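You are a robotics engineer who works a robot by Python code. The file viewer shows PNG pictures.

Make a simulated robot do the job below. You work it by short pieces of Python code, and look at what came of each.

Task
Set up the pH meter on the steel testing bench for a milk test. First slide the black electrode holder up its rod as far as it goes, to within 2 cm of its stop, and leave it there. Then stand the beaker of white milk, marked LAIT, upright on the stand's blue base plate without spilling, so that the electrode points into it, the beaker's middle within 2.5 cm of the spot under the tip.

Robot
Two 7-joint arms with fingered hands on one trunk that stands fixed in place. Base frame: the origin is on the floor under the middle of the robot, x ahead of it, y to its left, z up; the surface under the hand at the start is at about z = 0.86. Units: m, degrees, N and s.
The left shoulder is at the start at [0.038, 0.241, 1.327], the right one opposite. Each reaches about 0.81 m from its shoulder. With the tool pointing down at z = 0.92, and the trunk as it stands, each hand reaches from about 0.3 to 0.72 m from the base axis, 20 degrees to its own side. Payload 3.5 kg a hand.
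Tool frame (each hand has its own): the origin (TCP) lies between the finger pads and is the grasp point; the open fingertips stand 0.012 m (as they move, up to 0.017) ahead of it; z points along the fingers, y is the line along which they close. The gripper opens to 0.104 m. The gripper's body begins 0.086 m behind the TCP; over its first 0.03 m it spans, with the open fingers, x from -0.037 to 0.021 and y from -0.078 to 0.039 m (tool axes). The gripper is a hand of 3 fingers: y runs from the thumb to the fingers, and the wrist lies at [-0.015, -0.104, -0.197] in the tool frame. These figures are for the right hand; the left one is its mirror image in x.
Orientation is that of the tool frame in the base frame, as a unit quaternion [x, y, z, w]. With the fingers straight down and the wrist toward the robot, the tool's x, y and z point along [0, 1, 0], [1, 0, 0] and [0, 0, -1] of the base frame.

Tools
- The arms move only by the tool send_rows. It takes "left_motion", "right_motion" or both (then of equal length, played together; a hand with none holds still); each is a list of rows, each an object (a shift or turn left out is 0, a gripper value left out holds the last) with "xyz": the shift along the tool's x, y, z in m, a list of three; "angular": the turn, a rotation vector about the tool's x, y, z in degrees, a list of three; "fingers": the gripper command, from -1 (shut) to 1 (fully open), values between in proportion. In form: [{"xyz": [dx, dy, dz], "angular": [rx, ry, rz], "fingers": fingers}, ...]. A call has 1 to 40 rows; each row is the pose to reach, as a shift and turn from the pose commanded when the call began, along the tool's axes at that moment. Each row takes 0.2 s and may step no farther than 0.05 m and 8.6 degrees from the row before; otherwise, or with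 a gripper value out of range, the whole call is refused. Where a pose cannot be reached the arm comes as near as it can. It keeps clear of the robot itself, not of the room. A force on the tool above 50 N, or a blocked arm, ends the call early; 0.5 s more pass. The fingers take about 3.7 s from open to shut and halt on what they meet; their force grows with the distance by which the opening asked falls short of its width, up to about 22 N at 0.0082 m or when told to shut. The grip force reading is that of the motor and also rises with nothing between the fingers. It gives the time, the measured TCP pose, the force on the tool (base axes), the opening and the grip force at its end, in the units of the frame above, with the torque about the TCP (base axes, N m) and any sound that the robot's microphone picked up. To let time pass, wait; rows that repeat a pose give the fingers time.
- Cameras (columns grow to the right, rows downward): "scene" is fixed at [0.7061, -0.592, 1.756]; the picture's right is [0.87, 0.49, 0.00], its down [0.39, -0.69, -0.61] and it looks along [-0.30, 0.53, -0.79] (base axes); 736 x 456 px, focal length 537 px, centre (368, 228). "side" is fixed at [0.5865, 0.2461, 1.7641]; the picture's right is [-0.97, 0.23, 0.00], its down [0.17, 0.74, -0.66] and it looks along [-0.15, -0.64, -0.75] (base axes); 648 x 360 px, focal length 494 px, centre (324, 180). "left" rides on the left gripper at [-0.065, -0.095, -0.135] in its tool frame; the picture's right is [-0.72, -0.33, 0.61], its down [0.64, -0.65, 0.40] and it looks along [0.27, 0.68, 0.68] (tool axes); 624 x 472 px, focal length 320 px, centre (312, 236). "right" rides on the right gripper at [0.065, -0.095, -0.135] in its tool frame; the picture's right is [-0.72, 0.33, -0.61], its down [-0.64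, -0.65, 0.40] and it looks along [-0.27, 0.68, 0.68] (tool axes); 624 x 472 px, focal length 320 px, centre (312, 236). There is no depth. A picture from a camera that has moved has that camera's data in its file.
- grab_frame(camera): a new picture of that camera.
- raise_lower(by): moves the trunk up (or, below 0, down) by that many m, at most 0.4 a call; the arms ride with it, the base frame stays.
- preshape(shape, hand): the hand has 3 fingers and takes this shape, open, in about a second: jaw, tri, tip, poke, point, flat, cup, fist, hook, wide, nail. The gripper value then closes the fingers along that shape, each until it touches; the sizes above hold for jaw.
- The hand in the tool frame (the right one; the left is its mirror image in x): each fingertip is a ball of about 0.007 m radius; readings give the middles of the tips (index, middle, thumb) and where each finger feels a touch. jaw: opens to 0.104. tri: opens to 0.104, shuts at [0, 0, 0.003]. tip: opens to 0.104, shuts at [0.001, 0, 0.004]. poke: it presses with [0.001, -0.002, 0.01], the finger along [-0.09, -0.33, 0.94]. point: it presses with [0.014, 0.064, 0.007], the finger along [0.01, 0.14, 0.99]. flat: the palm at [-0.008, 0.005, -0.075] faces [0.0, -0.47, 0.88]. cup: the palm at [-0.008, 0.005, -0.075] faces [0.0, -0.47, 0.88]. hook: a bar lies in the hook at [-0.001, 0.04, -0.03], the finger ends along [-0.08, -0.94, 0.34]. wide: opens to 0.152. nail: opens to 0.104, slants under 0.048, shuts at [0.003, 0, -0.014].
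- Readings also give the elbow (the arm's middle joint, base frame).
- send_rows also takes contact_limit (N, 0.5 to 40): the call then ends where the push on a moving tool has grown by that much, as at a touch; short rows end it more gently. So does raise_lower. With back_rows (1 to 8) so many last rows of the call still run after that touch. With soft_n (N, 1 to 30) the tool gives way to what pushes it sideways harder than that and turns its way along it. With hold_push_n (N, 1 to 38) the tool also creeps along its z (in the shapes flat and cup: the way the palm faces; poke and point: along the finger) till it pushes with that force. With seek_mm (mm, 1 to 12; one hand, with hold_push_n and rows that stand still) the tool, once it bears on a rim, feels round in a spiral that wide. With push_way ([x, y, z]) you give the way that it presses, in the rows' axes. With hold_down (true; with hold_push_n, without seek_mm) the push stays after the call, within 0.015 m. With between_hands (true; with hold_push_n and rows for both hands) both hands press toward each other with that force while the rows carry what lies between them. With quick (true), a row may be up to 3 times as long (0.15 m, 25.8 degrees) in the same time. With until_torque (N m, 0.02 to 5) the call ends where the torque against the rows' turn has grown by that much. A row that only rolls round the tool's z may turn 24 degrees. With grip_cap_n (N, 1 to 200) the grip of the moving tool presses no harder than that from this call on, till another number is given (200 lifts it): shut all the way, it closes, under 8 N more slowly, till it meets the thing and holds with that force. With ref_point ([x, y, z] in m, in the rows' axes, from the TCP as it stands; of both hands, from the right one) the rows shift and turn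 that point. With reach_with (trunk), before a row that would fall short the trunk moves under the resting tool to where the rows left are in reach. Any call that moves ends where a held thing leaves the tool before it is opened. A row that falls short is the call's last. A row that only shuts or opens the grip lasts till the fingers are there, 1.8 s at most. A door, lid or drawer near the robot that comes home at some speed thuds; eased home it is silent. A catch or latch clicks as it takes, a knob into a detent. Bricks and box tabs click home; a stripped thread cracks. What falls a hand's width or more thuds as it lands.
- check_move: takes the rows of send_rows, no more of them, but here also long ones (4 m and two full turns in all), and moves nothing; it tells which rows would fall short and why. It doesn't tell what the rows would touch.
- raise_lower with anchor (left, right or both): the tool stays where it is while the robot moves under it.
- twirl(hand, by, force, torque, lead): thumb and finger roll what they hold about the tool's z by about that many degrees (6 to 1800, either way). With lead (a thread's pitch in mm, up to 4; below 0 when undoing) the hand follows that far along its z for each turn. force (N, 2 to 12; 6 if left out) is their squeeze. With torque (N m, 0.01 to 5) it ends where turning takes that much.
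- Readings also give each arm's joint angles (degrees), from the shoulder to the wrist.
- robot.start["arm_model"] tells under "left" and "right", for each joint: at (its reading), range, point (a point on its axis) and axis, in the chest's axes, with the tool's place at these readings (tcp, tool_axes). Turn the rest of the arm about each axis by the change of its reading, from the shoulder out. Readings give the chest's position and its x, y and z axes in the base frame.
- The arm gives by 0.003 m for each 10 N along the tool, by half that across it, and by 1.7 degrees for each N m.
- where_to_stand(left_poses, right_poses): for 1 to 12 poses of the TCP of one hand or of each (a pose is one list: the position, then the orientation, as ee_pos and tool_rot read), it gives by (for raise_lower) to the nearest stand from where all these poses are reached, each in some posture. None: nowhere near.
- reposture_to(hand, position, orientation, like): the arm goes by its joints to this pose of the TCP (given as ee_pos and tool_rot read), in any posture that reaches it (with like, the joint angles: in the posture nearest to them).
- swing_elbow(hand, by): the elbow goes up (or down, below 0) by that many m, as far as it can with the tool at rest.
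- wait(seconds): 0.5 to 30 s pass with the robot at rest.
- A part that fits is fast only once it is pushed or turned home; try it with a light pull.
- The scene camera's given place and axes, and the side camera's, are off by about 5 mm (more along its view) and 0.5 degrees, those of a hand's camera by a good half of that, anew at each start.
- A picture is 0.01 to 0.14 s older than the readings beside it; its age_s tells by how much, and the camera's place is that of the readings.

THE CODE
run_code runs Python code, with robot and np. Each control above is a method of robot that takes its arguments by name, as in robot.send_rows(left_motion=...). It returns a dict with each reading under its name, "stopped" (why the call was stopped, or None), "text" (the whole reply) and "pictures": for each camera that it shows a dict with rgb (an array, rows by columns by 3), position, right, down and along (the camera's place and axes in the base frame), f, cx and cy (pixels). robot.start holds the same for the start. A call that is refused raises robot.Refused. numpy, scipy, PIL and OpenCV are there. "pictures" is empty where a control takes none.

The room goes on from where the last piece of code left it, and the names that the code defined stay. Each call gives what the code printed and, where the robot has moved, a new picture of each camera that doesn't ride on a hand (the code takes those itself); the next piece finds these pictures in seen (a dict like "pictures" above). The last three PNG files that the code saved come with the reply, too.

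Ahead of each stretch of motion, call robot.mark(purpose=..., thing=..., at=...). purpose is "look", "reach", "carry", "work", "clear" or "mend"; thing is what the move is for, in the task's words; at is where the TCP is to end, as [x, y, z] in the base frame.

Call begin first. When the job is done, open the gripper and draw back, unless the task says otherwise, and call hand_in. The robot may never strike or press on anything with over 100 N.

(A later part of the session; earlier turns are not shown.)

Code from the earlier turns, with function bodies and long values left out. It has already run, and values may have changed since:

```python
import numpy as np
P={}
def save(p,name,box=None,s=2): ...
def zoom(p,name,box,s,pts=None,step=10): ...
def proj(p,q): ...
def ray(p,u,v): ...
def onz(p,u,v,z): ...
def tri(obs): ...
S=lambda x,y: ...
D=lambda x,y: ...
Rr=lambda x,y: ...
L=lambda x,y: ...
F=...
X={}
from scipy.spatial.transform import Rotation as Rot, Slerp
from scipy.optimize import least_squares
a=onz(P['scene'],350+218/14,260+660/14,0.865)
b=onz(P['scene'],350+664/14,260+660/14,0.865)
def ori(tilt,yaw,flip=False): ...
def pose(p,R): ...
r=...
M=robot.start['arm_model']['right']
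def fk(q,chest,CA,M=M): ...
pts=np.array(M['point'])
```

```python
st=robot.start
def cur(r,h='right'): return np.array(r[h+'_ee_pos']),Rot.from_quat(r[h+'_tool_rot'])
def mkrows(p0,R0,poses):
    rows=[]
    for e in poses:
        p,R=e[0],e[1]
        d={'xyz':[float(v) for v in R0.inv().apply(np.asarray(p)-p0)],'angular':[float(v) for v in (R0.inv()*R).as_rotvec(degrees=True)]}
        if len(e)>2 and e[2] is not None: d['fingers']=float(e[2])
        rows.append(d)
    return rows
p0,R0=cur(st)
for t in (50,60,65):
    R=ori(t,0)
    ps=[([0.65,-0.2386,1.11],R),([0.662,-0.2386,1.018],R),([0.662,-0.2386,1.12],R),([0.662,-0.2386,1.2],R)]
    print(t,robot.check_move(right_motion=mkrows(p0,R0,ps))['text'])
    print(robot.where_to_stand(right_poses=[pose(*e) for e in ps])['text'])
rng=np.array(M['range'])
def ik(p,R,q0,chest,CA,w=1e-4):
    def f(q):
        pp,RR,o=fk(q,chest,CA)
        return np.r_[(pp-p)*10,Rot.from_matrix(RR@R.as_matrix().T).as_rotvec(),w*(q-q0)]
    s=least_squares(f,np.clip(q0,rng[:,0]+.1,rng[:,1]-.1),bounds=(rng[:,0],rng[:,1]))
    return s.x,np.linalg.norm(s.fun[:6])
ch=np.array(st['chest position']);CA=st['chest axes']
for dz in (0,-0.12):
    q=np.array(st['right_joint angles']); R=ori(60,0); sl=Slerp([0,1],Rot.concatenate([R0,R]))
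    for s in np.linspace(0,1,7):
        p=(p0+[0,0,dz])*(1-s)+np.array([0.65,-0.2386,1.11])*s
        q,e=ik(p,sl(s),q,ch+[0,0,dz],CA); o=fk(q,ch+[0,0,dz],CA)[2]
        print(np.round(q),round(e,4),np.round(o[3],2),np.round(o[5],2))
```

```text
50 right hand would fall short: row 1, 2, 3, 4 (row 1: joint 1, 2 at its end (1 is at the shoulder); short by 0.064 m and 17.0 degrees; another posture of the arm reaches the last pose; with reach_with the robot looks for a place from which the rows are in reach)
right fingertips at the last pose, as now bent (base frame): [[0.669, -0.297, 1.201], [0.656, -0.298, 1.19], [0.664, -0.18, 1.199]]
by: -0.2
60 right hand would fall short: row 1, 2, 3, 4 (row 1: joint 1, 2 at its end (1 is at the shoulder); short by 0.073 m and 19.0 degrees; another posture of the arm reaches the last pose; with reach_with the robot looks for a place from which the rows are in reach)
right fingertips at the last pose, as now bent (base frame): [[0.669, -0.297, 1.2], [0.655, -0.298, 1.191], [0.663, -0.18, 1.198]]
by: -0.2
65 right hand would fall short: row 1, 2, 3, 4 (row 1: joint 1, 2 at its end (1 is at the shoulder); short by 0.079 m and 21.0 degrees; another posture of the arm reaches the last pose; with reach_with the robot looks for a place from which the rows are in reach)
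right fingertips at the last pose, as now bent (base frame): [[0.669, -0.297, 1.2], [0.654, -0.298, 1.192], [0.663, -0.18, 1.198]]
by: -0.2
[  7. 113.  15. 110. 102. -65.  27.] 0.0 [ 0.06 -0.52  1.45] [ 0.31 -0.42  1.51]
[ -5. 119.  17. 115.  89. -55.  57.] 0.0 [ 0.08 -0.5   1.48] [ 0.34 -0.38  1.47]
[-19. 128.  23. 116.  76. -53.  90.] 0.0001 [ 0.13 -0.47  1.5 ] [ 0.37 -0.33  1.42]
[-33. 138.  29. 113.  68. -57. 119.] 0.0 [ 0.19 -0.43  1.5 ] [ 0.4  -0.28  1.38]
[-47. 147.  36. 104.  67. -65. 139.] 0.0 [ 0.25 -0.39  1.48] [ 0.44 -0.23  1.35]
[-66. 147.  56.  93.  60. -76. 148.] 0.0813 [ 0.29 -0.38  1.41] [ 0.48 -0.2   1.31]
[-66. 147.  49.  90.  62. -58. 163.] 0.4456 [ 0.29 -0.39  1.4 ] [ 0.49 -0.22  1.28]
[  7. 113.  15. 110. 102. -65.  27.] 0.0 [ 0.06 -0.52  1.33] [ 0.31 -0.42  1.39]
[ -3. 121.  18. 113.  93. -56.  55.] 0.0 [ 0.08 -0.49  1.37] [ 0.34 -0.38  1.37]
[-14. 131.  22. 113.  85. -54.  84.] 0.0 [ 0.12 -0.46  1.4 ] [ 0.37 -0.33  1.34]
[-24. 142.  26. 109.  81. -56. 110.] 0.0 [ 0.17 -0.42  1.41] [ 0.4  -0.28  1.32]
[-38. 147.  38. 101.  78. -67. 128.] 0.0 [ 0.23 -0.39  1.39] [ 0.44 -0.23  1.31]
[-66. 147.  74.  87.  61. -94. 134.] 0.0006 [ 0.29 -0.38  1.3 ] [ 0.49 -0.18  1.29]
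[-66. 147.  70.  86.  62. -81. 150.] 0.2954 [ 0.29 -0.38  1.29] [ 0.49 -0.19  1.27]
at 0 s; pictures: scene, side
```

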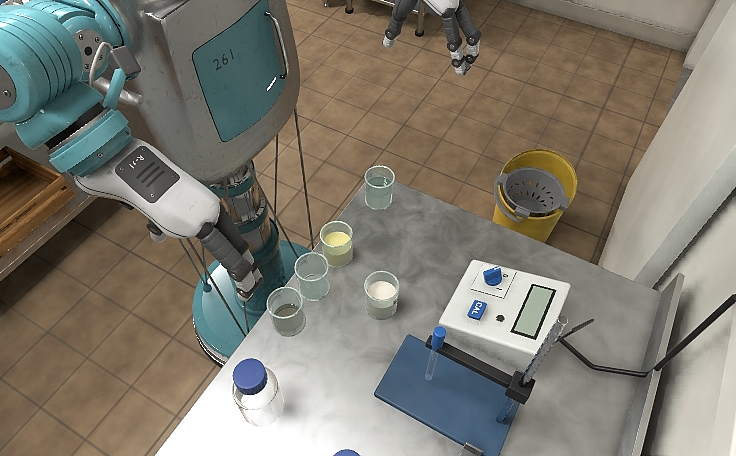

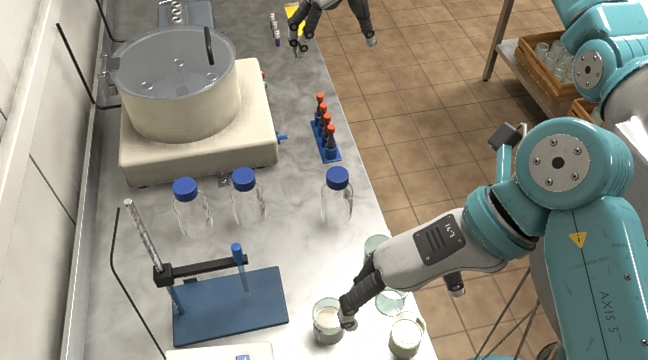

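```python
def ik_e(p,R,q0,chest,CA,j2):
    def f(q):
        pp,RR,o=fk(q,chest,CA)
        return np.r_[(pp-p)*10,Rot.from_matrix(RR@R.as_matrix().T).as_rotvec(),1e-3*(q[2]-j2),1e-6*(q-q0)]
    s=least_squares(f,np.clip(q0,rng[:,0]+.1,rng[:,1]-.1),bounds=(rng[:,0],rng[:,1]))
    return s.x,np.linalg.norm(s.fun[:6])
chL=ch+[0.0,0,-0.15]
for name,p,R in [('hold',[0.662,-0.2386,1.018],ori(60,0)),('holdup',[0.662,-0.2386,1.19],ori(60,0)),('bk',[0.486,-0.146,0.912],ori(50,30)),('pl',[0.626,-0.239,0.925],ori(50,20)),('holdF',[0.662,-0.2386,1.018],ori(60,0,True))]:
  for j3 in (0,30,60,90):
    for q0 in ([50,20,j3,60,60,-60,60],[50,20,j3,60,-60,60,-60],[50,20,j3,60,-100,60,100],[50,20,j3,60,10,-60,-100]):
      q,e=ik_e(np.array(p),R,np.array(q0,float),chL,CA,j3); o=fk(q,chL,CA)[2]
      if e<1e-2: print(name,np.round(q),round(e,4),np.round(o[3],2),np.round(o[5],2))
```

```text
hold [ 62. -14.  -0.  63. -49. -96.  93.] 0.0 [ 0.3  -0.17  1.05] [ 0.55 -0.13  1.18]
hold [  78.   15.  -59.   63. -164.  107.  -53.] 0.0043 [ 0.33 -0.29  1.11] [ 0.55 -0.13  1.18]
hold [ 62. -14.   0.  63. -49. -96.  93.] 0.0 [ 0.3  -0.17  1.05] [ 0.55 -0.13  1.18]
hold [ 62. -14.   0.  63. -49. -96.  93.] 0.0 [ 0.3  -0.17  1.05] [ 0.55 -0.13  1.18]
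hold [ 64. -23.  17.  63. -65. -88.  87.] 0.0008 [ 0.3  -0.13  1.06] [ 0.55 -0.13  1.18]
hold [  78.   15.  -59.   63. -164.  107.  -53.] 0.0064 [ 0.33 -0.29  1.11] [ 0.55 -0.14  1.18]
hold [ 64. -23.  17.  63. -65. -88.  87.] 0.0008 [ 0.3  -0.13  1.06] [ 0.55 -0.13  1.18]
hold [ 64. -23.  17.  63. -65. -88.  87.] 0.0008 [ 0.3  -0.13  1.06] [ 0.55 -0.13  1.18]
hold [ 64. -23.  17.  63. -65. -88.  87.] 0.0026 [ 0.3  -0.13  1.06] [ 0.55 -0.13  1.18]
hold [ 64. -23.  17.  63. 115.  88. -93.] 0.0026 [ 0.3  -0.13  1.06] [ 0.55 -0.13  1.18]
hold [ 64. -23.  17.  63. -65. -88.  87.] 0.0026 [ 0.3  -0.13  1.06] [ 0.55 -0.13  1.18]
hold [ 64. -23.  17.  63. -65. -88.  87.] 0.0026 [ 0.3  -0.13  1.06] [ 0.55 -0.13  1.18]
hold [ 64. -23.  17.  63. -65. -88.  87.] 0.0045 [ 0.3  -0.13  1.07] [ 0.55 -0.13  1.18]
hold [ 64. -23.  17.  63. 115.  88. -93.] 0.0045 [ 0.3  -0.13  1.07] [ 0.55 -0.13  1.18]
hold [ 64. -23.  17.  63. -65. -88.  87.] 0.0045 [ 0.3  -0.13  1.07] [ 0.55 -0.13  1.18]
hold [ 64. -23.  17.  63. -65. -88.  87.] 0.0045 [ 0.3  -0.13  1.07] [ 0.55 -0.13  1.18]
holdup [  88.  -12.   -0.   48.  -45. -106.   88.] 0.0 [ 0.33 -0.18  1.18] [ 0.55 -0.13  1.35]
holdup [  98.    8.  -53.   48. -164.  112.  -68.] 0.0034 [ 0.34 -0.26  1.22] [ 0.55 -0.13  1.35]
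holdup [  88.  -12.    0.   48.  -45. -106.   88.] 0.0 [ 0.33 -0.18  1.18] [ 0.55 -0.13  1.35]
holdup [  88.  -12.    0.   48.  -45. -106.   88.] 0.0 [ 0.33 -0.18  1.18] [ 0.55 -0.13  1.35]
holdup [ 91. -23.  28.  48. -73. -96.  81.] 0.0003 [ 0.32 -0.13  1.19] [ 0.55 -0.13  1.35]
holdup [  98.    8.  -53.   48. -164.  112.  -68.] 0.0053 [ 0.34 -0.26  1.22] [ 0.55 -0.14  1.35]
holdup [ 91. -23.  28.  48. -73. -96.  81.] 0.0003 [ 0.32 -0.13  1.19] [ 0.55 -0.13  1.35]
holdup [ 91. -23.  28.  48. -73. -96.  81.] 0.0003 [ 0.32 -0.13  1.19] [ 0.55 -0.13  1.35]
holdup [ 91. -23.  28.  48. -73. -96.  82.] 0.0045 [ 0.32 -0.13  1.19] [ 0.55 -0.13  1.35]
holdup [ 92. -23.  28.  48. 107.  96. -98.] 0.0045 [ 0.32 -0.13  1.2 ] [ 0.55 -0.13  1.35]
holdup [ 91. -23.  28.  48. -73. -96.  82.] 0.0045 [ 0.32 -0.13  1.19] [ 0.55 -0.13  1.35]
holdup [ 91. -23.  28.  48. -73. -96.  82.] 0.0045 [ 0.32 -0.13  1.19] [ 0.55 -0.13  1.35]
holdup [ 92. -23.  29.  47. -74. -96.  82.] 0.0091 [ 0.32 -0.13  1.2 ] [ 0.55 -0.13  1.35]
holdup [ 92. -23.  29.  47. 106.  96. -98.] 0.0091 [ 0.32 -0.14  1.2 ] [ 0.55 -0.13  1.35]
holdup [ 92. -23.  29.  47. -74. -96.  82.] 0.0091 [ 0.32 -0.13  1.2 ] [ 0.55 -0.13  1.35]
holdup [ 92. -23.  29.  47. -74. -96.  82.] 0.0091 [ 0.32 -0.13  1.2 ] [ 0.55 -0.13  1.35]
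bk [  6. -23. -11. 124. -40. -77.  66.] 0.0005 [ 0.08 -0.12  0.9 ] [ 0.31 -0.12  1.05]
bk [  6. -23. -11. 124. -40. -77.  66.] 0.0005 [ 0.08 -0.12  0.9 ] [ 0.31 -0.12  1.05]
bk [  6. -23. -11. 124. -40. -77.  66.] 0.0005 [ 0.08 -0.12  0.9 ] [ 0.31 -0.12  1.05]
bk [  6. -23. -11. 124. -40. -77.  66.] 0.0019 [ 0.08 -0.12  0.9 ] [ 0.31 -0.13  1.05]
bk [  6. -23. -11. 124. -40. -77.  66.] 0.0019 [ 0.08 -0.12  0.9 ] [ 0.31 -0.13  1.05]
bk [  6. -23. -11. 124. -40. -77.  66.] 0.0019 [ 0.08 -0.12  0.9 ] [ 0.31 -0.13  1.05]
bk [  6. -23. -11. 124. -40. -77.  66.] 0.0033 [ 0.08 -0.12  0.9 ] [ 0.31 -0.13  1.05]
bk [   6.  -23.  -11.  124.  140.   77. -114.] 0.0033 [ 0.08 -0.12  0.9 ] [ 0.31 -0.13  1.05]
bk [  6. -23. -11. 124. -40. -77.  66.] 0.0033 [ 0.08 -0.12  0.9 ] [ 0.31 -0.13  1.05]
bk [  6. -23. -11. 124. -40. -77.  66.] 0.0033 [ 0.08 -0.12  0.9 ] [ 0.31 -0.13  1.05]
bk [  6. -23. -11. 124. -39. -77.  66.] 0.0047 [ 0.08 -0.12  0.9 ] [ 0.31 -0.13  1.05]
bk [   6.  -23.  -11.  124.  141.   77. -114.] 0.0047 [ 0.08 -0.12  0.9 ] [ 0.31 -0.13  1.05]
bk [  6. -23. -11. 124. -39. -77.  66.] 0.0047 [ 0.08 -0.12  0.9 ] [ 0.31 -0.13  1.05]
bk [  6. -23. -11. 124. -39. -77.  66.] 0.0047 [ 0.08 -0.12  0.9 ] [ 0.31 -0.13  1.05]
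pl [ 33.  -9.  -0.  93. -33. -76.  79.] 0.0 [ 0.21 -0.19  0.93] [ 0.46 -0.19  1.07]
pl [ 33.  -9.   0.  93. -33. -76.  79.] 0.0 [ 0.21 -0.19  0.93] [ 0.46 -0.19  1.07]
pl [ 33.  -9.   0.  93. -33. -76.  79.] 0.0 [ 0.21 -0.19  0.93] [ 0.46 -0.19  1.07]
pl [ 35. -23.  15.  93. -42. -67.  66.] 0.0007 [ 0.21 -0.13  0.95] [ 0.46 -0.19  1.07]
pl [ 35. -23.  15.  93. -42. -67.  66.] 0.0007 [ 0.21 -0.13  0.95] [ 0.46 -0.19  1.07]
pl [ 35. -23.  15.  93. -42. -67.  66.] 0.0007 [ 0.21 -0.13  0.95] [ 0.46 -0.19  1.07]
pl [ 35. -23.  15.  93. -42. -67.  66.] 0.002 [ 0.21 -0.13  0.95] [ 0.46 -0.19  1.07]
pl [  35.  -23.   15.   93.  138.   67. -114.] 0.002 [ 0.21 -0.13  0.95] [ 0.46 -0.19  1.07]
pl [ 35. -23.  15.  93. -42. -67.  66.] 0.002 [ 0.21 -0.13  0.95] [ 0.46 -0.19  1.07]
pl [ 35. -23.  15.  93. -42. -67.  66.] 0.002 [ 0.21 -0.13  0.95] [ 0.46 -0.19  1.07]
pl [ 35. -23.  15.  93. -42. -67.  66.] 0.0034 [ 0.21 -0.13  0.95] [ 0.46 -0.19  1.07]
pl [  35.  -23.   15.   93.  138.   67. -114.] 0.0034 [ 0.21 -0.13  0.95] [ 0.46 -0.19  1.07]
pl [ 35. -23.  15.  93. -42. -67.  66.] 0.0034 [ 0.21 -0.13  0.95] [ 0.46 -0.19  1.07]
holdF [ 70.  12.  -0.  51.  46. -93. -97.] 0.0 [ 0.32 -0.3   1.09] [ 0.58 -0.34  1.2 ]
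holdF [  70.   12.   -0.   50. -134.   93.   83.] 0.0 [ 0.32 -0.3   1.09] [ 0.58 -0.34  1.2 ]
holdF [  70.   12.   -0.   50. -134.   93.   83.] 0.0 [ 0.32 -0.3   1.09] [ 0.58 -0.34  1.2 ]
holdF [ 70.  12.   0.  51.  46. -93. -97.] 0.0 [ 0.32 -0.3   1.09] [ 0.58 -0.34  1.2 ]
holdF [  74.   -1.   29.   50. -164.  101.   71.] 0.0001 [ 0.33 -0.25  1.1 ] [ 0.58 -0.34  1.2 ]
holdF [  74.   -1.   29.   50. -164.  101.   71.] 0.0001 [ 0.33 -0.25  1.1 ] [ 0.58 -0.34  1.2 ]
holdF [  74.   -1.   30.   51.   15. -101. -109.] 0.0 [ 0.33 -0.25  1.1 ] [ 0.58 -0.34  1.2 ]
holdF [  74.   -1.   29.   50. -164.  101.   71.] 0.0022 [ 0.33 -0.25  1.1 ] [ 0.58 -0.34  1.2 ]
holdF [  74.   -1.   29.   50. -164.  101.   71.] 0.0022 [ 0.33 -0.25  1.1 ] [ 0.58 -0.34  1.2 ]
holdF [  83.  -10.   60.   51.  -17. -101. -124.] 0.0 [ 0.34 -0.21  1.14] [ 0.58 -0.34  1.2 ]
holdF [  74.   -1.   29.   50. -164.  101.   71.] 0.0043 [ 0.33 -0.25  1.1 ] [ 0.58 -0.34  1.2 ]
holdF [  74.   -1.   29.   50. -164.  101.   71.] 0.0043 [ 0.33 -0.25  1.1 ] [ 0.58 -0.34  1.2 ]
holdF [  95.  -13.   90.   51.  -45.  -94. -135.] 0.0 [ 0.34 -0.2   1.19] [ 0.58 -0.34  1.2 ]
at 0 s; pictures: none, as the robot has not moved
```

```python
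for dz in (-0.1,-0.18):
 chL=ch+[0.0,0,dz]
 for name,p,R in [('hold',[0.662,-0.2386,1.018],ori(55,0)),('holdup',[0.662,-0.2386,1.19],ori(55,0)),('bk',[0.486,-0.146,0.912],ori(50,30)),('pl',[0.626,-0.239,0.925],ori(50,20))]:
  for j3 in (-30,-50,-70,-90):
    for q0 in ([70,30,j3,70,0,-70,110],):
      q,e=ik_e(np.array(p),R,np.array(q0,float),chL,CA,j3); o=fk(q,chL,CA)[2]
      print(dz,name,np.round(q),round(e,4),np.round(o[3],2),np.round(o[5],2))
```

```text
-0.1 hold [  58.    4.  -30.   68.  -20. -100.  115.] 0.0 [ 0.3  -0.25  1.07] [ 0.54 -0.13  1.17]
-0.1 hold [  66.   13.  -50.   68.    1. -102.  128.] 0.0 [ 0.31 -0.29  1.11] [ 0.54 -0.13  1.17]
-0.1 hold [  76.   19.  -70.   68.   20. -100.  139.] 0.0 [ 0.32 -0.31  1.15] [ 0.54 -0.13  1.17]
-0.1 hold [ 87.  21. -90.  68.  37. -95. 149.] 0.0 [ 0.33 -0.32  1.19] [ 0.54 -0.13  1.17]
-0.1 holdup [  79.    3.  -30.   64.  -14. -112.  105.] 0.0 [ 0.34 -0.24  1.18] [ 0.54 -0.13  1.34]
-0.1 holdup [  87.   12.  -50.   64.    9. -113.  118.] 0.0 [ 0.34 -0.28  1.21] [ 0.54 -0.13  1.34]
-0.1 holdup [  96.   17.  -70.   64.   31. -109.  129.] 0.0 [ 0.33 -0.3   1.25] [ 0.54 -0.13  1.34]
-0.1 holdup [ 106.   19.  -90.   64.   49. -102.  138.] 0.0 [ 0.32 -0.31  1.29] [ 0.54 -0.13  1.34]
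-0.1 bk [ 11.   8. -30. 119. -28. -86.  99.] 0.0 [ 0.11 -0.27  0.93] [ 0.31 -0.12  1.05]
-0.1 bk [ 26.  25. -50. 119. -15. -95. 122.] 0.0 [ 0.17 -0.35  0.98] [ 0.31 -0.12  1.05]
-0.1 bk [ 43.  34. -70. 119.  -3. -98. 140.] 0.0 [ 0.22 -0.39  1.03] [ 0.31 -0.12  1.05]
-0.1 bk [ 61.  37. -90. 119.   7. -97. 156.] 0.0 [ 0.26 -0.4   1.09] [ 0.31 -0.12  1.05]
-0.1 pl [ 36.  16. -30.  89. -13. -80. 110.] 0.0 [ 0.22 -0.31  1.  ] [ 0.46 -0.19  1.07]
-0.1 pl [ 46.  28. -50.  89.  -1. -82. 126.] 0.0 [ 0.24 -0.36  1.04] [ 0.46 -0.19  1.07]
-0.1 pl [ 59.  34. -70.  89.  10. -81. 139.] 0.0 [ 0.26 -0.39  1.09] [ 0.46 -0.19  1.07]
-0.1 pl [ 72.  36. -90.  89.  20. -78. 151.] 0.0 [ 0.28 -0.39  1.13] [ 0.46 -0.19  1.07]
-0.18 hold [  67.    4.  -30.   69.  -17. -107.  110.] 0.0 [ 0.32 -0.25  1.04] [ 0.54 -0.13  1.17]
-0.18 hold [  75.   14.  -50.   69.    5. -109.  123.] 0.0 [ 0.33 -0.29  1.07] [ 0.54 -0.13  1.17]
-0.18 hold [  85.   19.  -70.   69.   25. -106.  135.] 0.0 [ 0.33 -0.31  1.11] [ 0.54 -0.13  1.17]
-0.18 hold [ 96.  21. -90.  69.  43. -99. 145.] 0.0 [ 0.33 -0.32  1.16] [ 0.54 -0.13  1.17]
-0.18 holdup [  93.    1.  -30.   52.  -12. -113.  102.] 0.0 [ 0.34 -0.23  1.17] [ 0.54 -0.13  1.34]
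-0.18 holdup [  98.    8.  -50.   52.   12. -113.  112.] 0.0 [ 0.34 -0.26  1.19] [ 0.54 -0.13  1.34]
-0.18 holdup [ 106.   12.  -70.   52.   33. -109.  121.] 0.0 [ 0.33 -0.28  1.22] [ 0.54 -0.13  1.34]
-0.18 holdup [ 114.   14.  -90.   52.   53. -103.  128.] 0.0 [ 0.32 -0.28  1.26] [ 0.54 -0.13  1.34]
-0.18 bk [  21.    7.  -30.  126.  -24. -102.   93.] 0.0 [ 0.15 -0.26  0.87] [ 0.31 -0.12  1.05]
-0.18 bk [  38.   26.  -50.  126.   -5. -109.  120.] 0.0 [ 0.21 -0.35  0.93] [ 0.31 -0.12  1.05]
-0.18 bk [  56.   35.  -70.  126.    9. -108.  140.] 0.0 [ 0.25 -0.39  1.  ] [ 0.31 -0.12  1.05]
-0.18 bk [  74.   38.  -90.  126.   21. -104.  156.] 0.0 [ 0.28 -0.4   1.07] [ 0.31 -0.12  1.05]
-0.18 pl [ 44.  18. -30.  95.  -8. -92. 106.] 0.0 [ 0.25 -0.32  0.94] [ 0.46 -0.19  1.07]
-0.18 pl [ 55.  30. -50.  95.   7. -92. 122.] 0.0 [ 0.26 -0.37  0.99] [ 0.46 -0.19  1.07]
-0.18 pl [ 68.  37. -70.  95.  19. -89. 136.] 0.0 [ 0.28 -0.4   1.05] [ 0.46 -0.19  1.07]
-0.18 pl [ 82.  39. -90.  95.  28. -84. 147.] 0.0 [ 0.29 -0.41  1.1 ] [ 0.46 -0.19  1.07]
at 0 s; pictures: none, as the robot has not moved
```

```python
for name,p,R in [('pre',[0.635,-0.2386,1.09],ori(55,0)),('hold',[0.66,-0.2386,1.018],ori(55,0)),('holdup',[0.66,-0.2386,1.19],ori(55,0)),('bk',[0.486,-0.146,0.912],ori(50,30)),('pl',[0.626,-0.239,0.925],ori(50,20))]:
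    print(name,robot.check_move(right_motion=mkrows(p0,R0,[(p,R)]))['text'].split('\n')[0], robot.where_to_stand(right_poses=[pose(p,R)])['text'])
    for j3 in (-50,-70,-90):
      q,e=ik_e(np.array(p),R,np.array([70,30,j3,70,0,-70,110],float),ch,CA,j3); o=fk(q,ch,CA)[2]
      print('   ',np.round(q),round(e,4),np.round(o[3],2),np.round(o[5],2))
qs=np.array(st['right_joint angles'])
for j3 in (-50,-75):
  qe,e=ik_e(np.array([0.62,-0.2386,1.11]),ori(55,0),np.array([70,30,j3,70,0,-70,110],float),ch,CA,j3)
  print(np.round(qe))
  for s in np.linspace(0,1,11):
    pp,RR,o=fk(qs*(1-s)+qe*s,ch,CA)
    print(round(s,1),np.round(pp,3),'fing',np.round(pp+RR@[0,0.07,0],2),'cam',np.round(pp+RR@[0.065,-0.095,-0.135],2),'wr',np.round(o[5],2),'el',np.round(o[3],2))
```

```text
pre right hand would fall short: row 1 (row 1: joint 1, 2 at its end (1 is at the shoulder); short by 0.068 m and 18.0 degrees; another posture of the arm reaches the last pose; with reach_with the robot looks for a place from which the rows are in reach) by: -0.1
    [  60.   16.  -50.   77.   -1. -105.  130.] 0.0 [ 0.3  -0.3   1.18] [ 0.51 -0.13  1.24]
    [  71.   22.  -70.   77.   18. -103.  143.] 0.0 [ 0.31 -0.33  1.23] [ 0.51 -0.13  1.24]
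    [ 83.  24. -90.  77.  35. -98. 154.] 0.0 [ 0.32 -0.34  1.28] [ 0.51 -0.13  1.24]
hold right hand would fall short: row 1 (row 1: joint 1, 2 at its end (1 is at the shoulder); short by 0.112 m and 26.0 degrees; another posture of the arm reaches the last pose; with reach_with the robot looks for a place from which the rows are in reach) by: -0.2
    [ 57.  11. -50.  60.  -5. -91. 133.] 0.0 [ 0.29 -0.27  1.17] [ 0.53 -0.13  1.17]
    [ 66.  16. -70.  60.  13. -90. 144.] 0.0 [ 0.31 -0.29  1.2 ] [ 0.53 -0.13  1.17]
    [ 76.  17. -90.  60.  29. -87. 153.] 0.0 [ 0.32 -0.3   1.24] [ 0.53 -0.13  1.17]
holdup right hand would fall short: row 1 (row 1: joint 1, 2 at its end (1 is at the shoulder); short by 0.053 m and 16.0 degrees; another posture of the arm reaches the last pose; with reach_with the robot looks for a place from which the rows are in reach) by: -0.1
    [  74.   14.  -50.   70.    5. -109.  124.] 0.0 [ 0.32 -0.29  1.25] [ 0.53 -0.13  1.34]
    [  84.   20.  -70.   70.   25. -106.  136.] 0.0 [ 0.33 -0.32  1.29] [ 0.53 -0.13  1.34]
    [ 95.  21. -90.  70.  43. -99. 146.] 0.0 [ 0.33 -0.32  1.34] [ 0.53 -0.13  1.34]
bk right hand would fall short: row 1 (row 1: joint 1, 7 at its end (1 is at the shoulder); short by 0.141 m and 21.0 degrees; another posture of the arm reaches the last pose; with reach_with the robot looks for a place from which the rows are in reach) by: 0.0
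    [ 18.  22. -50. 103. -24. -78. 128.] 0.0 [ 0.13 -0.33  1.05] [ 0.31 -0.12  1.05]
    [ 33.  30. -70. 103. -14. -84. 144.] 0.0 [ 0.18 -0.37  1.09] [ 0.31 -0.12  1.05]
    [ 48.  33. -90. 103.  -5. -86. 158.] 0.0 [ 0.23 -0.38  1.14] [ 0.31 -0.12  1.05]
pl right hand would fall short: row 1 (row 1: joint 1, 2, 7 at its end (1 is at the shoulder); short by 0.125 m and 21.0 degrees; another posture of the arm reaches the last pose; with reach_with the robot looks for a place from which the rows are in reach) by: -0.1
    [ 39.  22. -50.  74. -10. -68. 131.] 0.0 [ 0.22 -0.33  1.11] [ 0.46 -0.19  1.07]
    [ 50.  27. -70.  74.   0. -69. 144.] 0.0 [ 0.25 -0.35  1.14] [ 0.46 -0.19  1.07]
    [ 61.  29. -90.  74.  10. -68. 156.] 0.0 [ 0.27 -0.36  1.18] [ 0.46 -0.19  1.07]
[  60.   18.  -50.   83.    1. -110.  130.]
0.0 [ 0.419 -0.41   1.31 ] fing [ 0.49 -0.41  1.31] cam [ 0.32 -0.34  1.44] wr [ 0.31 -0.42  1.51] el [ 0.06 -0.52  1.45]
0.1 [ 0.424 -0.46   1.277] fing [ 0.49 -0.48  1.28] cam [ 0.35 -0.39  1.42] wr [ 0.32 -0.47  1.47] el [ 0.05 -0.53  1.4 ]
0.2 [ 0.431 -0.494  1.233] fing [ 0.49 -0.53  1.23] cam [ 0.37 -0.42  1.38] wr [ 0.33 -0.5   1.43] el [ 0.06 -0.54  1.35]
0.3 [ 0.443 -0.509  1.183] fing [ 0.5  -0.55  1.17] cam [ 0.41 -0.44  1.34] wr [ 0.34 -0.51  1.38] el [ 0.08 -0.54  1.31]
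0.4 [ 0.46  -0.506  1.134] fing [ 0.5  -0.56  1.12] cam [ 0.44 -0.44  1.3 ] wr [ 0.37 -0.5   1.34] el [ 0.1  -0.53  1.26]
0.5 [ 0.483 -0.486  1.091] fing [ 0.52 -0.54  1.07] cam [ 0.48 -0.42  1.26] wr [ 0.4  -0.47  1.3 ] el [ 0.13 -0.51  1.23]
0.6 [ 0.511 -0.453  1.06 ] fing [ 0.54 -0.52  1.04] cam [ 0.52 -0.39  1.23] wr [ 0.43 -0.43  1.27] el [ 0.16 -0.48  1.2 ]
0.7 [ 0.541 -0.409  1.044] fing [ 0.56 -0.48  1.03] cam [ 0.55 -0.34  1.21] wr [ 0.46 -0.37  1.25] el [ 0.2  -0.45  1.18]
0.8 [ 0.571 -0.358  1.047] fing [ 0.58 -0.43  1.04] cam [ 0.58 -0.29  1.21] wr [ 0.48 -0.3   1.24] el [ 0.24 -0.41  1.17]
0.9 [ 0.599 -0.301  1.069] fing [ 0.6  -0.37  1.06] cam [ 0.59 -0.22  1.23] wr [ 0.5  -0.22  1.25] el [ 0.27 -0.36  1.17]
1.0 [ 0.62  -0.239  1.11 ] fing [ 0.62 -0.31  1.11] cam [ 0.6  -0.14  1.26] wr [ 0.49 -0.13  1.26] el [ 0.29 -0.31  1.18]
[  75.   25.  -75.   83.   24. -106.  147.]
0.0 [ 0.419 -0.41   1.31 ] fing [ 0.49 -0.41  1.31] cam [ 0.32 -0.34  1.44] wr [ 0.31 -0.42  1.51] el [ 0.06 -0.52  1.45]
0.1 [ 0.419 -0.455  1.273] fing [ 0.49 -0.47  1.27] cam [ 0.35 -0.39  1.42] wr [ 0.32 -0.47  1.47] el [ 0.05 -0.53  1.41]
0.2 [ 0.424 -0.482  1.226] fing [ 0.48 -0.52  1.22] cam [ 0.38 -0.42  1.38] wr [ 0.33 -0.5   1.43] el [ 0.06 -0.54  1.36]
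0.3 [ 0.435 -0.488  1.175] fing [ 0.49 -0.53  1.16] cam [ 0.41 -0.44  1.34] wr [ 0.34 -0.51  1.38] el [ 0.07 -0.54  1.32]
0.4 [ 0.452 -0.476  1.125] fing [ 0.49 -0.53  1.1 ] cam [ 0.44 -0.43  1.3 ] wr [ 0.37 -0.49  1.33] el [ 0.1  -0.53  1.28]
0.5 [ 0.475 -0.449  1.084] fing [ 0.5  -0.51  1.06] cam [ 0.48 -0.41  1.26] wr [ 0.4  -0.46  1.29] el [ 0.13 -0.52  1.25]
0.6 [ 0.502 -0.412  1.054] fing [ 0.52 -0.47  1.03] cam [ 0.52 -0.38  1.23] wr [ 0.44 -0.41  1.27] el [ 0.17 -0.49  1.23]
0.7 [ 0.531 -0.371  1.041] fing [ 0.54 -0.43  1.02] cam [ 0.55 -0.33  1.21] wr [ 0.46 -0.35  1.25] el [ 0.21 -0.46  1.22]
0.8 [ 0.562 -0.328  1.044] fing [ 0.57 -0.39  1.03] cam [ 0.58 -0.27  1.21] wr [ 0.49 -0.28  1.25] el [ 0.25 -0.43  1.22]
0.9 [ 0.592 -0.284  1.067] fing [ 0.6  -0.35  1.06] cam [ 0.59 -0.21  1.23] wr [ 0.5  -0.21  1.25] el [ 0.28 -0.39  1.23]
1.0 [ 0.62  -0.239  1.11 ] fing [ 0.62 -0.31  1.11] cam [ 0.6  -0.14  1.26] wr [ 0.49 -0.13  1.26] el [ 0.31 -0.34  1.25]
at 0 s; pictures: scene, side
```

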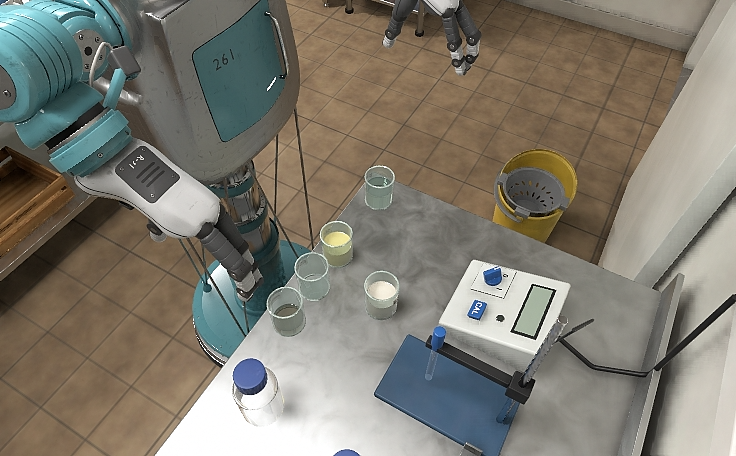

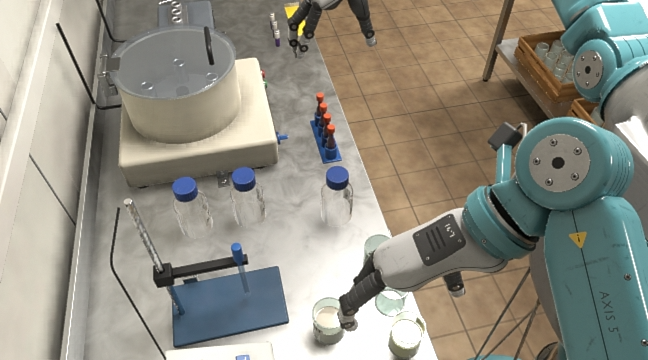

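```python
pre=np.array([0.615,-0.2386,1.155]); Rp=ori(50,0)
qe,e=ik_e(pre,Rp,np.array([70,30,-75,70,0,-70,110],float),ch,CA,-75)
low=min(min((fk(qs*(1-s)+qe*s,ch,CA)[0]+fk(qs*(1-s)+qe*s,ch,CA)[1]@np.array(v))[2] for v in ([0,0.07,0.01],[0,-0.07,0.01])) for s in np.linspace(0,1,30))
print(np.round(qe),e,low)
assert low>1.045
robot.mark(purpose='reach',thing='black electrode holder',at=[0.664,-0.2386,1.018])
r=robot.reposture_to(hand='right',position=pre.tolist(),orientation=Rp.as_quat().tolist(),like=[float(v) for v in qe])
print(r['text'])
H1=robot.grab_frame(camera='right')['pictures']['right']
zoom(H1,'a.png',(0,0,624,472),2,pts=list(X.values()),step=20)
```

```text
[  79.   28.  -75.   89.   24. -109.  149.] 3.243866426450862e-09 1.0405344285456353
Traceback (most recent call last):
  File "code11", line 6, in <module>
    assert low>1.045
           ^^^^^^^^^
AssertionError
at 0 s; pictures: none, as the robot has not moved
```

```python
obs=np.array([[0.596,-0.446,1.005],[0.407,-0.407,1.005],[0.714,-0.444,1.005],[0.626,-0.239,1.061]])
for pre,t,j3 in [([0.615,-0.2386,1.155],50,-75),([0.615,-0.2386,1.155],50,-55),([0.63,-0.2386,1.18],50,-70),([0.64,-0.2386,1.17],50,-60),([0.64,-0.2386,1.2],50,-70)]:
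    qe,e=ik_e(np.array(pre),ori(t,0),np.array([70,30,j3,70,0,-70,110],float),ch,CA,j3)
    T=[];C=[]
    for s in np.linspace(0,1,41):
        pp,RR,o=fk(qs*(1-s)+qe*s,ch,CA); C.append(pp)
        T+= [pp+RR@np.array(v) for v in ([0,0.065,0.01],[0,-0.065,0.01])]
    T=np.array(T);C=np.array(C)
    print(pre,t,np.round(qe),'tcp low',C[:,2].min().round(3),'low',T[T[:,2].argmin()].round(3),np.linalg.norm(T[:,None]-obs,axis=2).min(0).round(3))
```

```text
[0.615, -0.2386, 1.155] 50 [  79.   28.  -75.   89.   24. -109.  149.] tcp low 1.072 low [ 0.541 -0.434  1.042] [0.065 0.121 0.161 0.06 ]
[0.615, -0.2386, 1.155] 50 [  65.   22.  -55.   89.    6. -113.  135.] tcp low 1.074 low [ 0.551 -0.467  1.051] [0.058 0.113 0.147 0.054]
[0.63, -0.2386, 1.18] 50 [  79.   25.  -70.   85.   22. -110.  144.] tcp low 1.086 low [ 0.557 -0.442  1.056] [0.063 0.131 0.15  0.064]
[0.64, -0.2386, 1.17] 50 [  72.   22.  -60.   82.   11. -109.  136.] tcp low 1.079 low [ 0.567 -0.463  1.052] [0.052 0.126 0.133 0.051]
[0.64, -0.2386, 1.2] 50 [  82.   24.  -70.   82.   23. -109.  142.] tcp low 1.096 low [ 0.56  -0.45   1.065] [0.067 0.141 0.147 0.073]
at 0 s; pictures: none, as the robot has not moved
```

```python
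pre=np.array([0.63,-0.2386,1.18]); Rp=ori(50,0)
qe,e=ik_e(pre,Rp,np.array([70,30,-75,70,0,-70,110],float),ch,CA,-72)
robot.mark(purpose='reach',thing='black electrode holder',at=[0.664,-0.2386,1.018])
r=robot.reposture_to(hand='right',position=pre.tolist(),orientation=Rp.as_quat().tolist(),like=[float(v) for v in qe])
print(r['text'])
H1=robot.grab_frame(camera='right')['pictures']['right']
zoom(H1,'a.png',(0,0,624,472),2,pts=list(X.values()),step=20)
```

```text
clock: 3.1
left_ee_pos: [0.4538, 0.027, 1.2938]
left_tool_rot: [0.706, 0.708, 0.0, 0.0]
left_force: [-0.1, -0.3, -0.8]
left_moment: [0.0, 0.02, -0.03]
left_gripper_width: 0.1037
left_grip_force: 0.0
left_shape: jaw
left_fingertips: [[-0.0065, 0.0582, 0.0031], [0.0104, 0.0588, 0.0039], [0.0001, -0.059, 0.0023]]
left_joint angles: [94.6, 13.0, -59.9, 103.9, 58.4, -115.1, 74.4]
left_elbow: [0.3373, 0.2829, 1.3512]
right_ee_pos: [0.6299, -0.2381, 1.1796]
right_tool_rot: [0.939, 0.0, 0.344, 0.002]
right_force: [-0.6, -0.6, -1.1]
right_moment: [-0.02, 0.01, -0.02]
right_gripper_width: 0.1038
right_grip_force: 0.0
right_shape: jaw
right_fingertips: [[0.006, 0.0577, 0.0032], [-0.0108, 0.0589, 0.004], [-0.0005, -0.0592, 0.0014]]
right_joint angles: [79.7, 25.6, -71.5, 85.3, 22.8, -109.5, 144.7]
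right_elbow: [0.3151, -0.3475, 1.2708]
trunk travel left (down, up): [-0.422, 0.332]
chest position: [0.0182, 0.0008, 1.3292]
chest axes: [[0.9987, 0.0, -0.0502], [0.0, 1.0, -0.0001], [0.0502, 0.0001, 0.9987]]
at 3 s; pictures: scene, side, a.png
```

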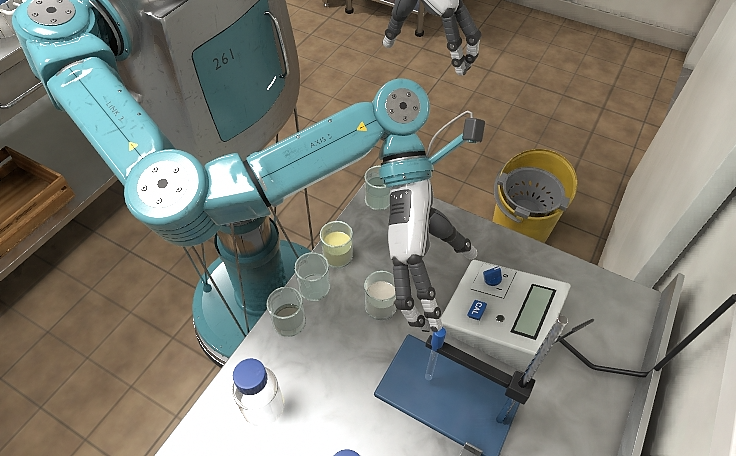

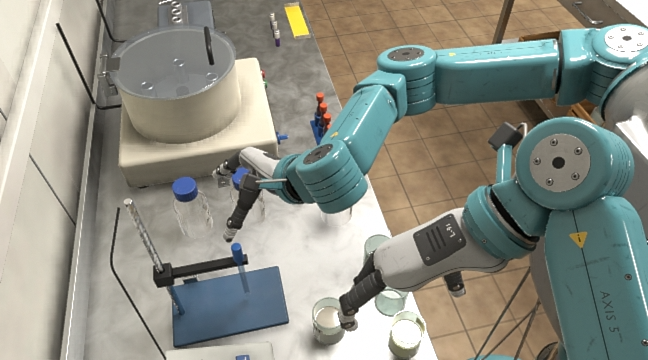

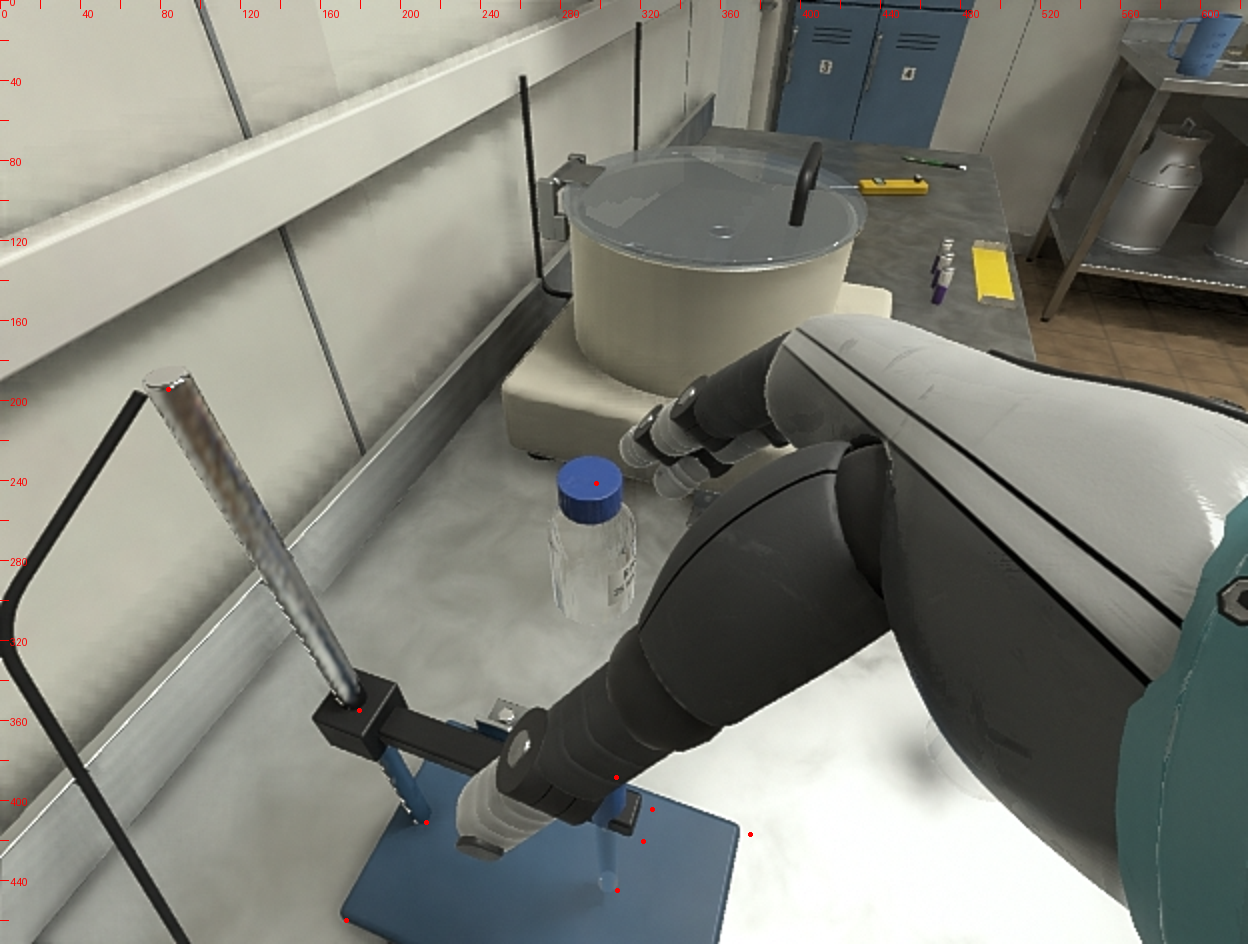

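```python
r1=r; S1=dict(seen)
def tips(r,h='right'):
    p,R=cur(r,h); return [p+R.apply(t) for t in r[h+'_fingertips']]
zoom(H1,'a.png',(140,312,390,472),5)
zoom(S1['scene'],'b.png',(370,210,500,350),8,pts=tips(r))
zoom(S1['side'],'c.png',(195,140,305,260),8,pts=tips(r))
```

```text
at 3 s; pictures: a.png, b.png, c.png
```

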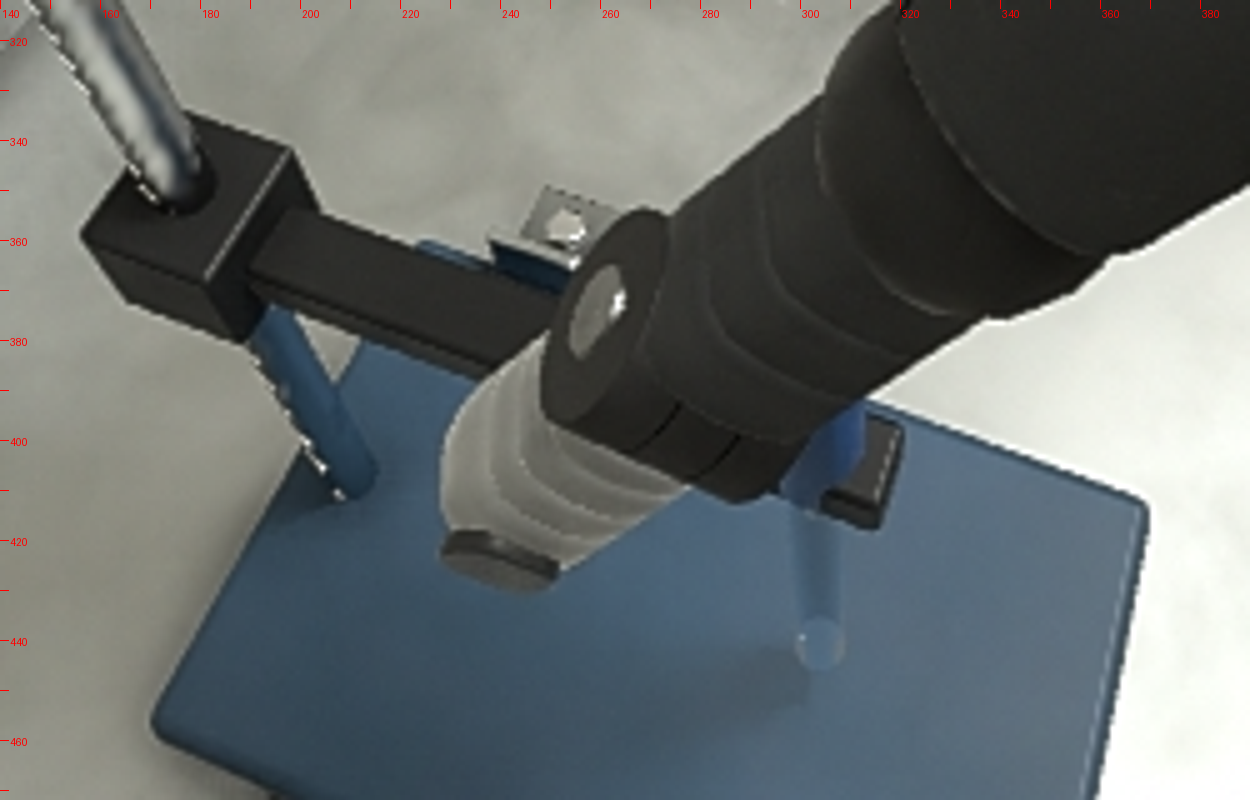

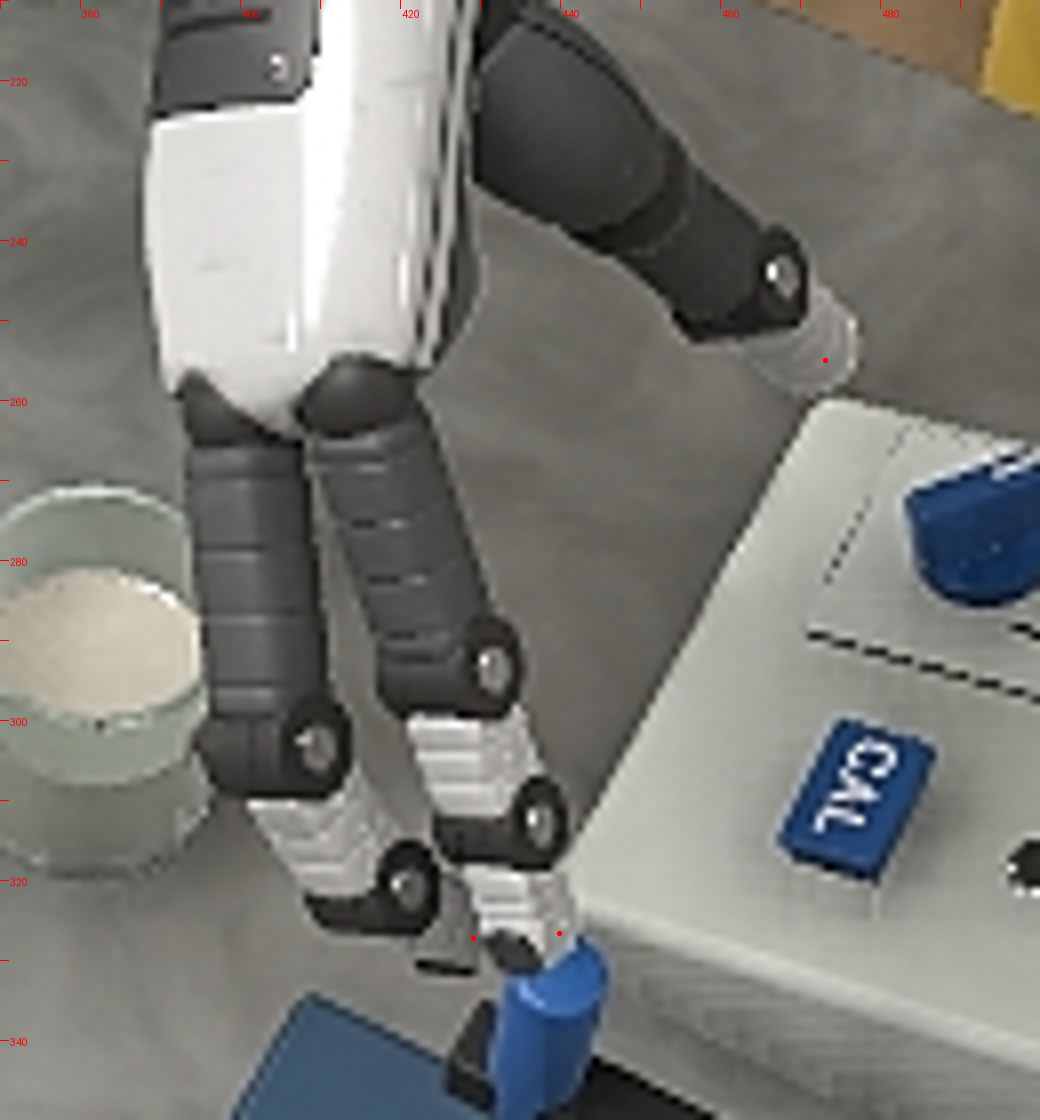

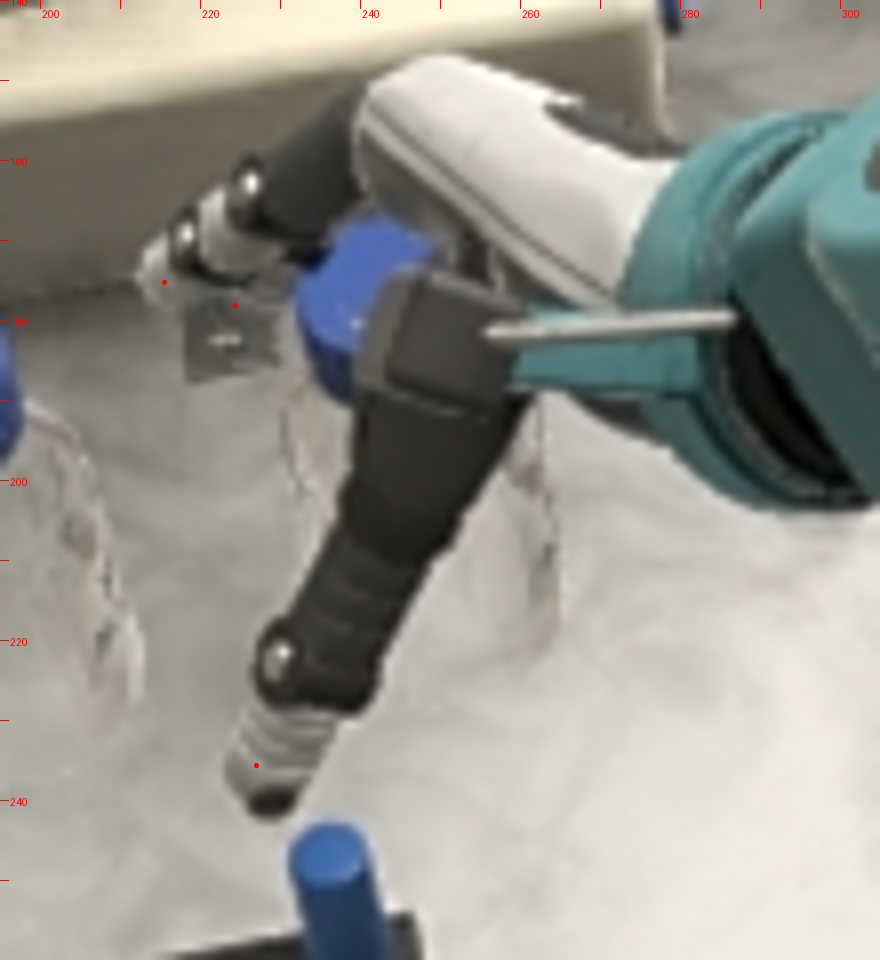

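```python
for c in P: P[c]['cam']=c
H1['cam']='right'
for c in ('scene','side'): S1[c]['cam']=c
Hh=lambda x,y:(H1,140+x/5,312+y/5)
G={k:list(v) for k,v in F.items() if k not in('meterBR',)}
G['tip'].append(Hh(820,644)); G['rodbase'].append(Hh(350,472)); G['plFR'].append(Hh(1148,502)); G['plBL'].append(Hh(150,722))
G['blocktop'].append(Hh(180,186)); G['armendTL'].append(Hh(877,511)); G['armendTR'].append(Hh(903,425)); G['rodtop'].append((H1,84,189)); G['bot1'].append((H1,295,239))
t1=tips(r1)
K=[(t1[2],(S1['scene'],370+815/8,210+355/8)),(t1[0],(S1['scene'],370+535/8,210+935/8)),(t1[1],(S1['scene'],370+447/8,210+940/8)),
   (t1[2],(S1['side'],195+265/8,140+775/8)),(t1[0],(S1['side'],195+165/8,140+278/8)),
   (t1[0],(H1,321.5,223.5)),(t1[1],(H1,339,237.5))]
cams=['scene','side','left','right']
def corr(p,c):
    B=np.c_[p['right'],p['down'],p['along']]
    B2=B@Rot.from_rotvec(c[3:]).as_matrix()
    q=dict(p); q['position']=p['position']+B@c[:3]; q['right'],q['down'],q['along']=B2.T; return q
def BA():
    keys=list(G)
    def f(v):
        C=dict(zip(cams,v[:24].reshape(4,6))); Xs=v[24:].reshape(-1,3); res=[]
        for k,x in zip(keys,Xs):
            for p,u,w in G[k]: res+=list((proj(corr(p,C[p['cam']]),x)-[u,w])/0.7)
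        for x,(p,u,w) in K: res+=list((proj(corr(p,C[p['cam']]),x)-[u,w])/(1.0 if p['cam'] in('scene','side') else 2))
        for c in cams:
            s=1 if c in('scene','side') else 0.6
            res+=list(C[c][:3]/(np.array([.004,.004,.007])*s))+list(C[c][3:]/(np.radians(.4)*s))
        return np.array(res)
    s=least_squares(f,np.r_[np.zeros(24),np.concatenate([tri(G[k])[0] for k in keys])],loss='soft_l1')
    C=dict(zip(cams,s.x[:24].reshape(4,6))); Xs=dict(zip(keys,s.x[24:].reshape(-1,3)))
    print('rms',np.sqrt(np.mean(s.fun**2)))
    for c in cams: print(c,np.round(C[c][:3]*1000,1),np.round(np.degrees(C[c][3:]),2))
    for k in keys: print(k,np.round(Xs[k],4))
    return C,Xs
CC,X=BA()
cp=lambda p:corr(p,CC[p['cam']])
Hc=cp(H1)
# bar thickness
x=X['armendTL']
for dz in (0.008,0.01,0.012,0.014): print(dz,(proj(Hc,x-[0,0,dz])-[140,312])*5,(proj(cp(P['scene']),X['armendTR']-[0,0,dz])-[350,256])*5)
```

```text
rms 0.5590923084470483
scene [ 1.  -1.1  4.8] [-0.25  0.2  -0.26]
side [ 0.4 -0.1  3.2] [-0.01 -0.19  0.03]
left [-2.1  0.2 -3.4] [ 0.13 -0.09  0.05]
right [ 1.   3.1 -4.3] [ 0.12  0.29 -0.07]
captop [ 0.6284 -0.2393  1.0604]
tip [ 0.6288 -0.2397  0.893 ]
rodtop [ 0.7585 -0.2389  1.2191]
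rodbase [ 0.7594 -0.2396  0.8747]
plFL [ 0.5611 -0.1773  0.8715]
plFR [ 0.5606 -0.3022  0.8722]
plBL [ 0.776  -0.1772  0.8709]
blocktop [ 0.7583 -0.2386  1.0319]
armendTL [ 0.6142 -0.232   1.0205]
armendTR [ 0.6141 -0.246   1.0212]
rim [ 0.488  -0.147   0.9336]
meterFR [ 0.6001 -0.1372  0.8883]
led [ 0.6935 -0.0948  0.9226]
bot1 [ 0.7176 -0.4484  1.0026]
0.008 [878.15342556 525.61996112] [377.86384708 443.90774335]
0.01 [877.94560603 529.40005659] [377.25185564 446.79775409]
0.012 [877.73977231 533.14403146] [376.64230403 449.67624316]
0.014 [877.53589607 536.85240101] [376.0351777  452.54327932]
at 3 s; pictures: none, as the robot has not moved
```

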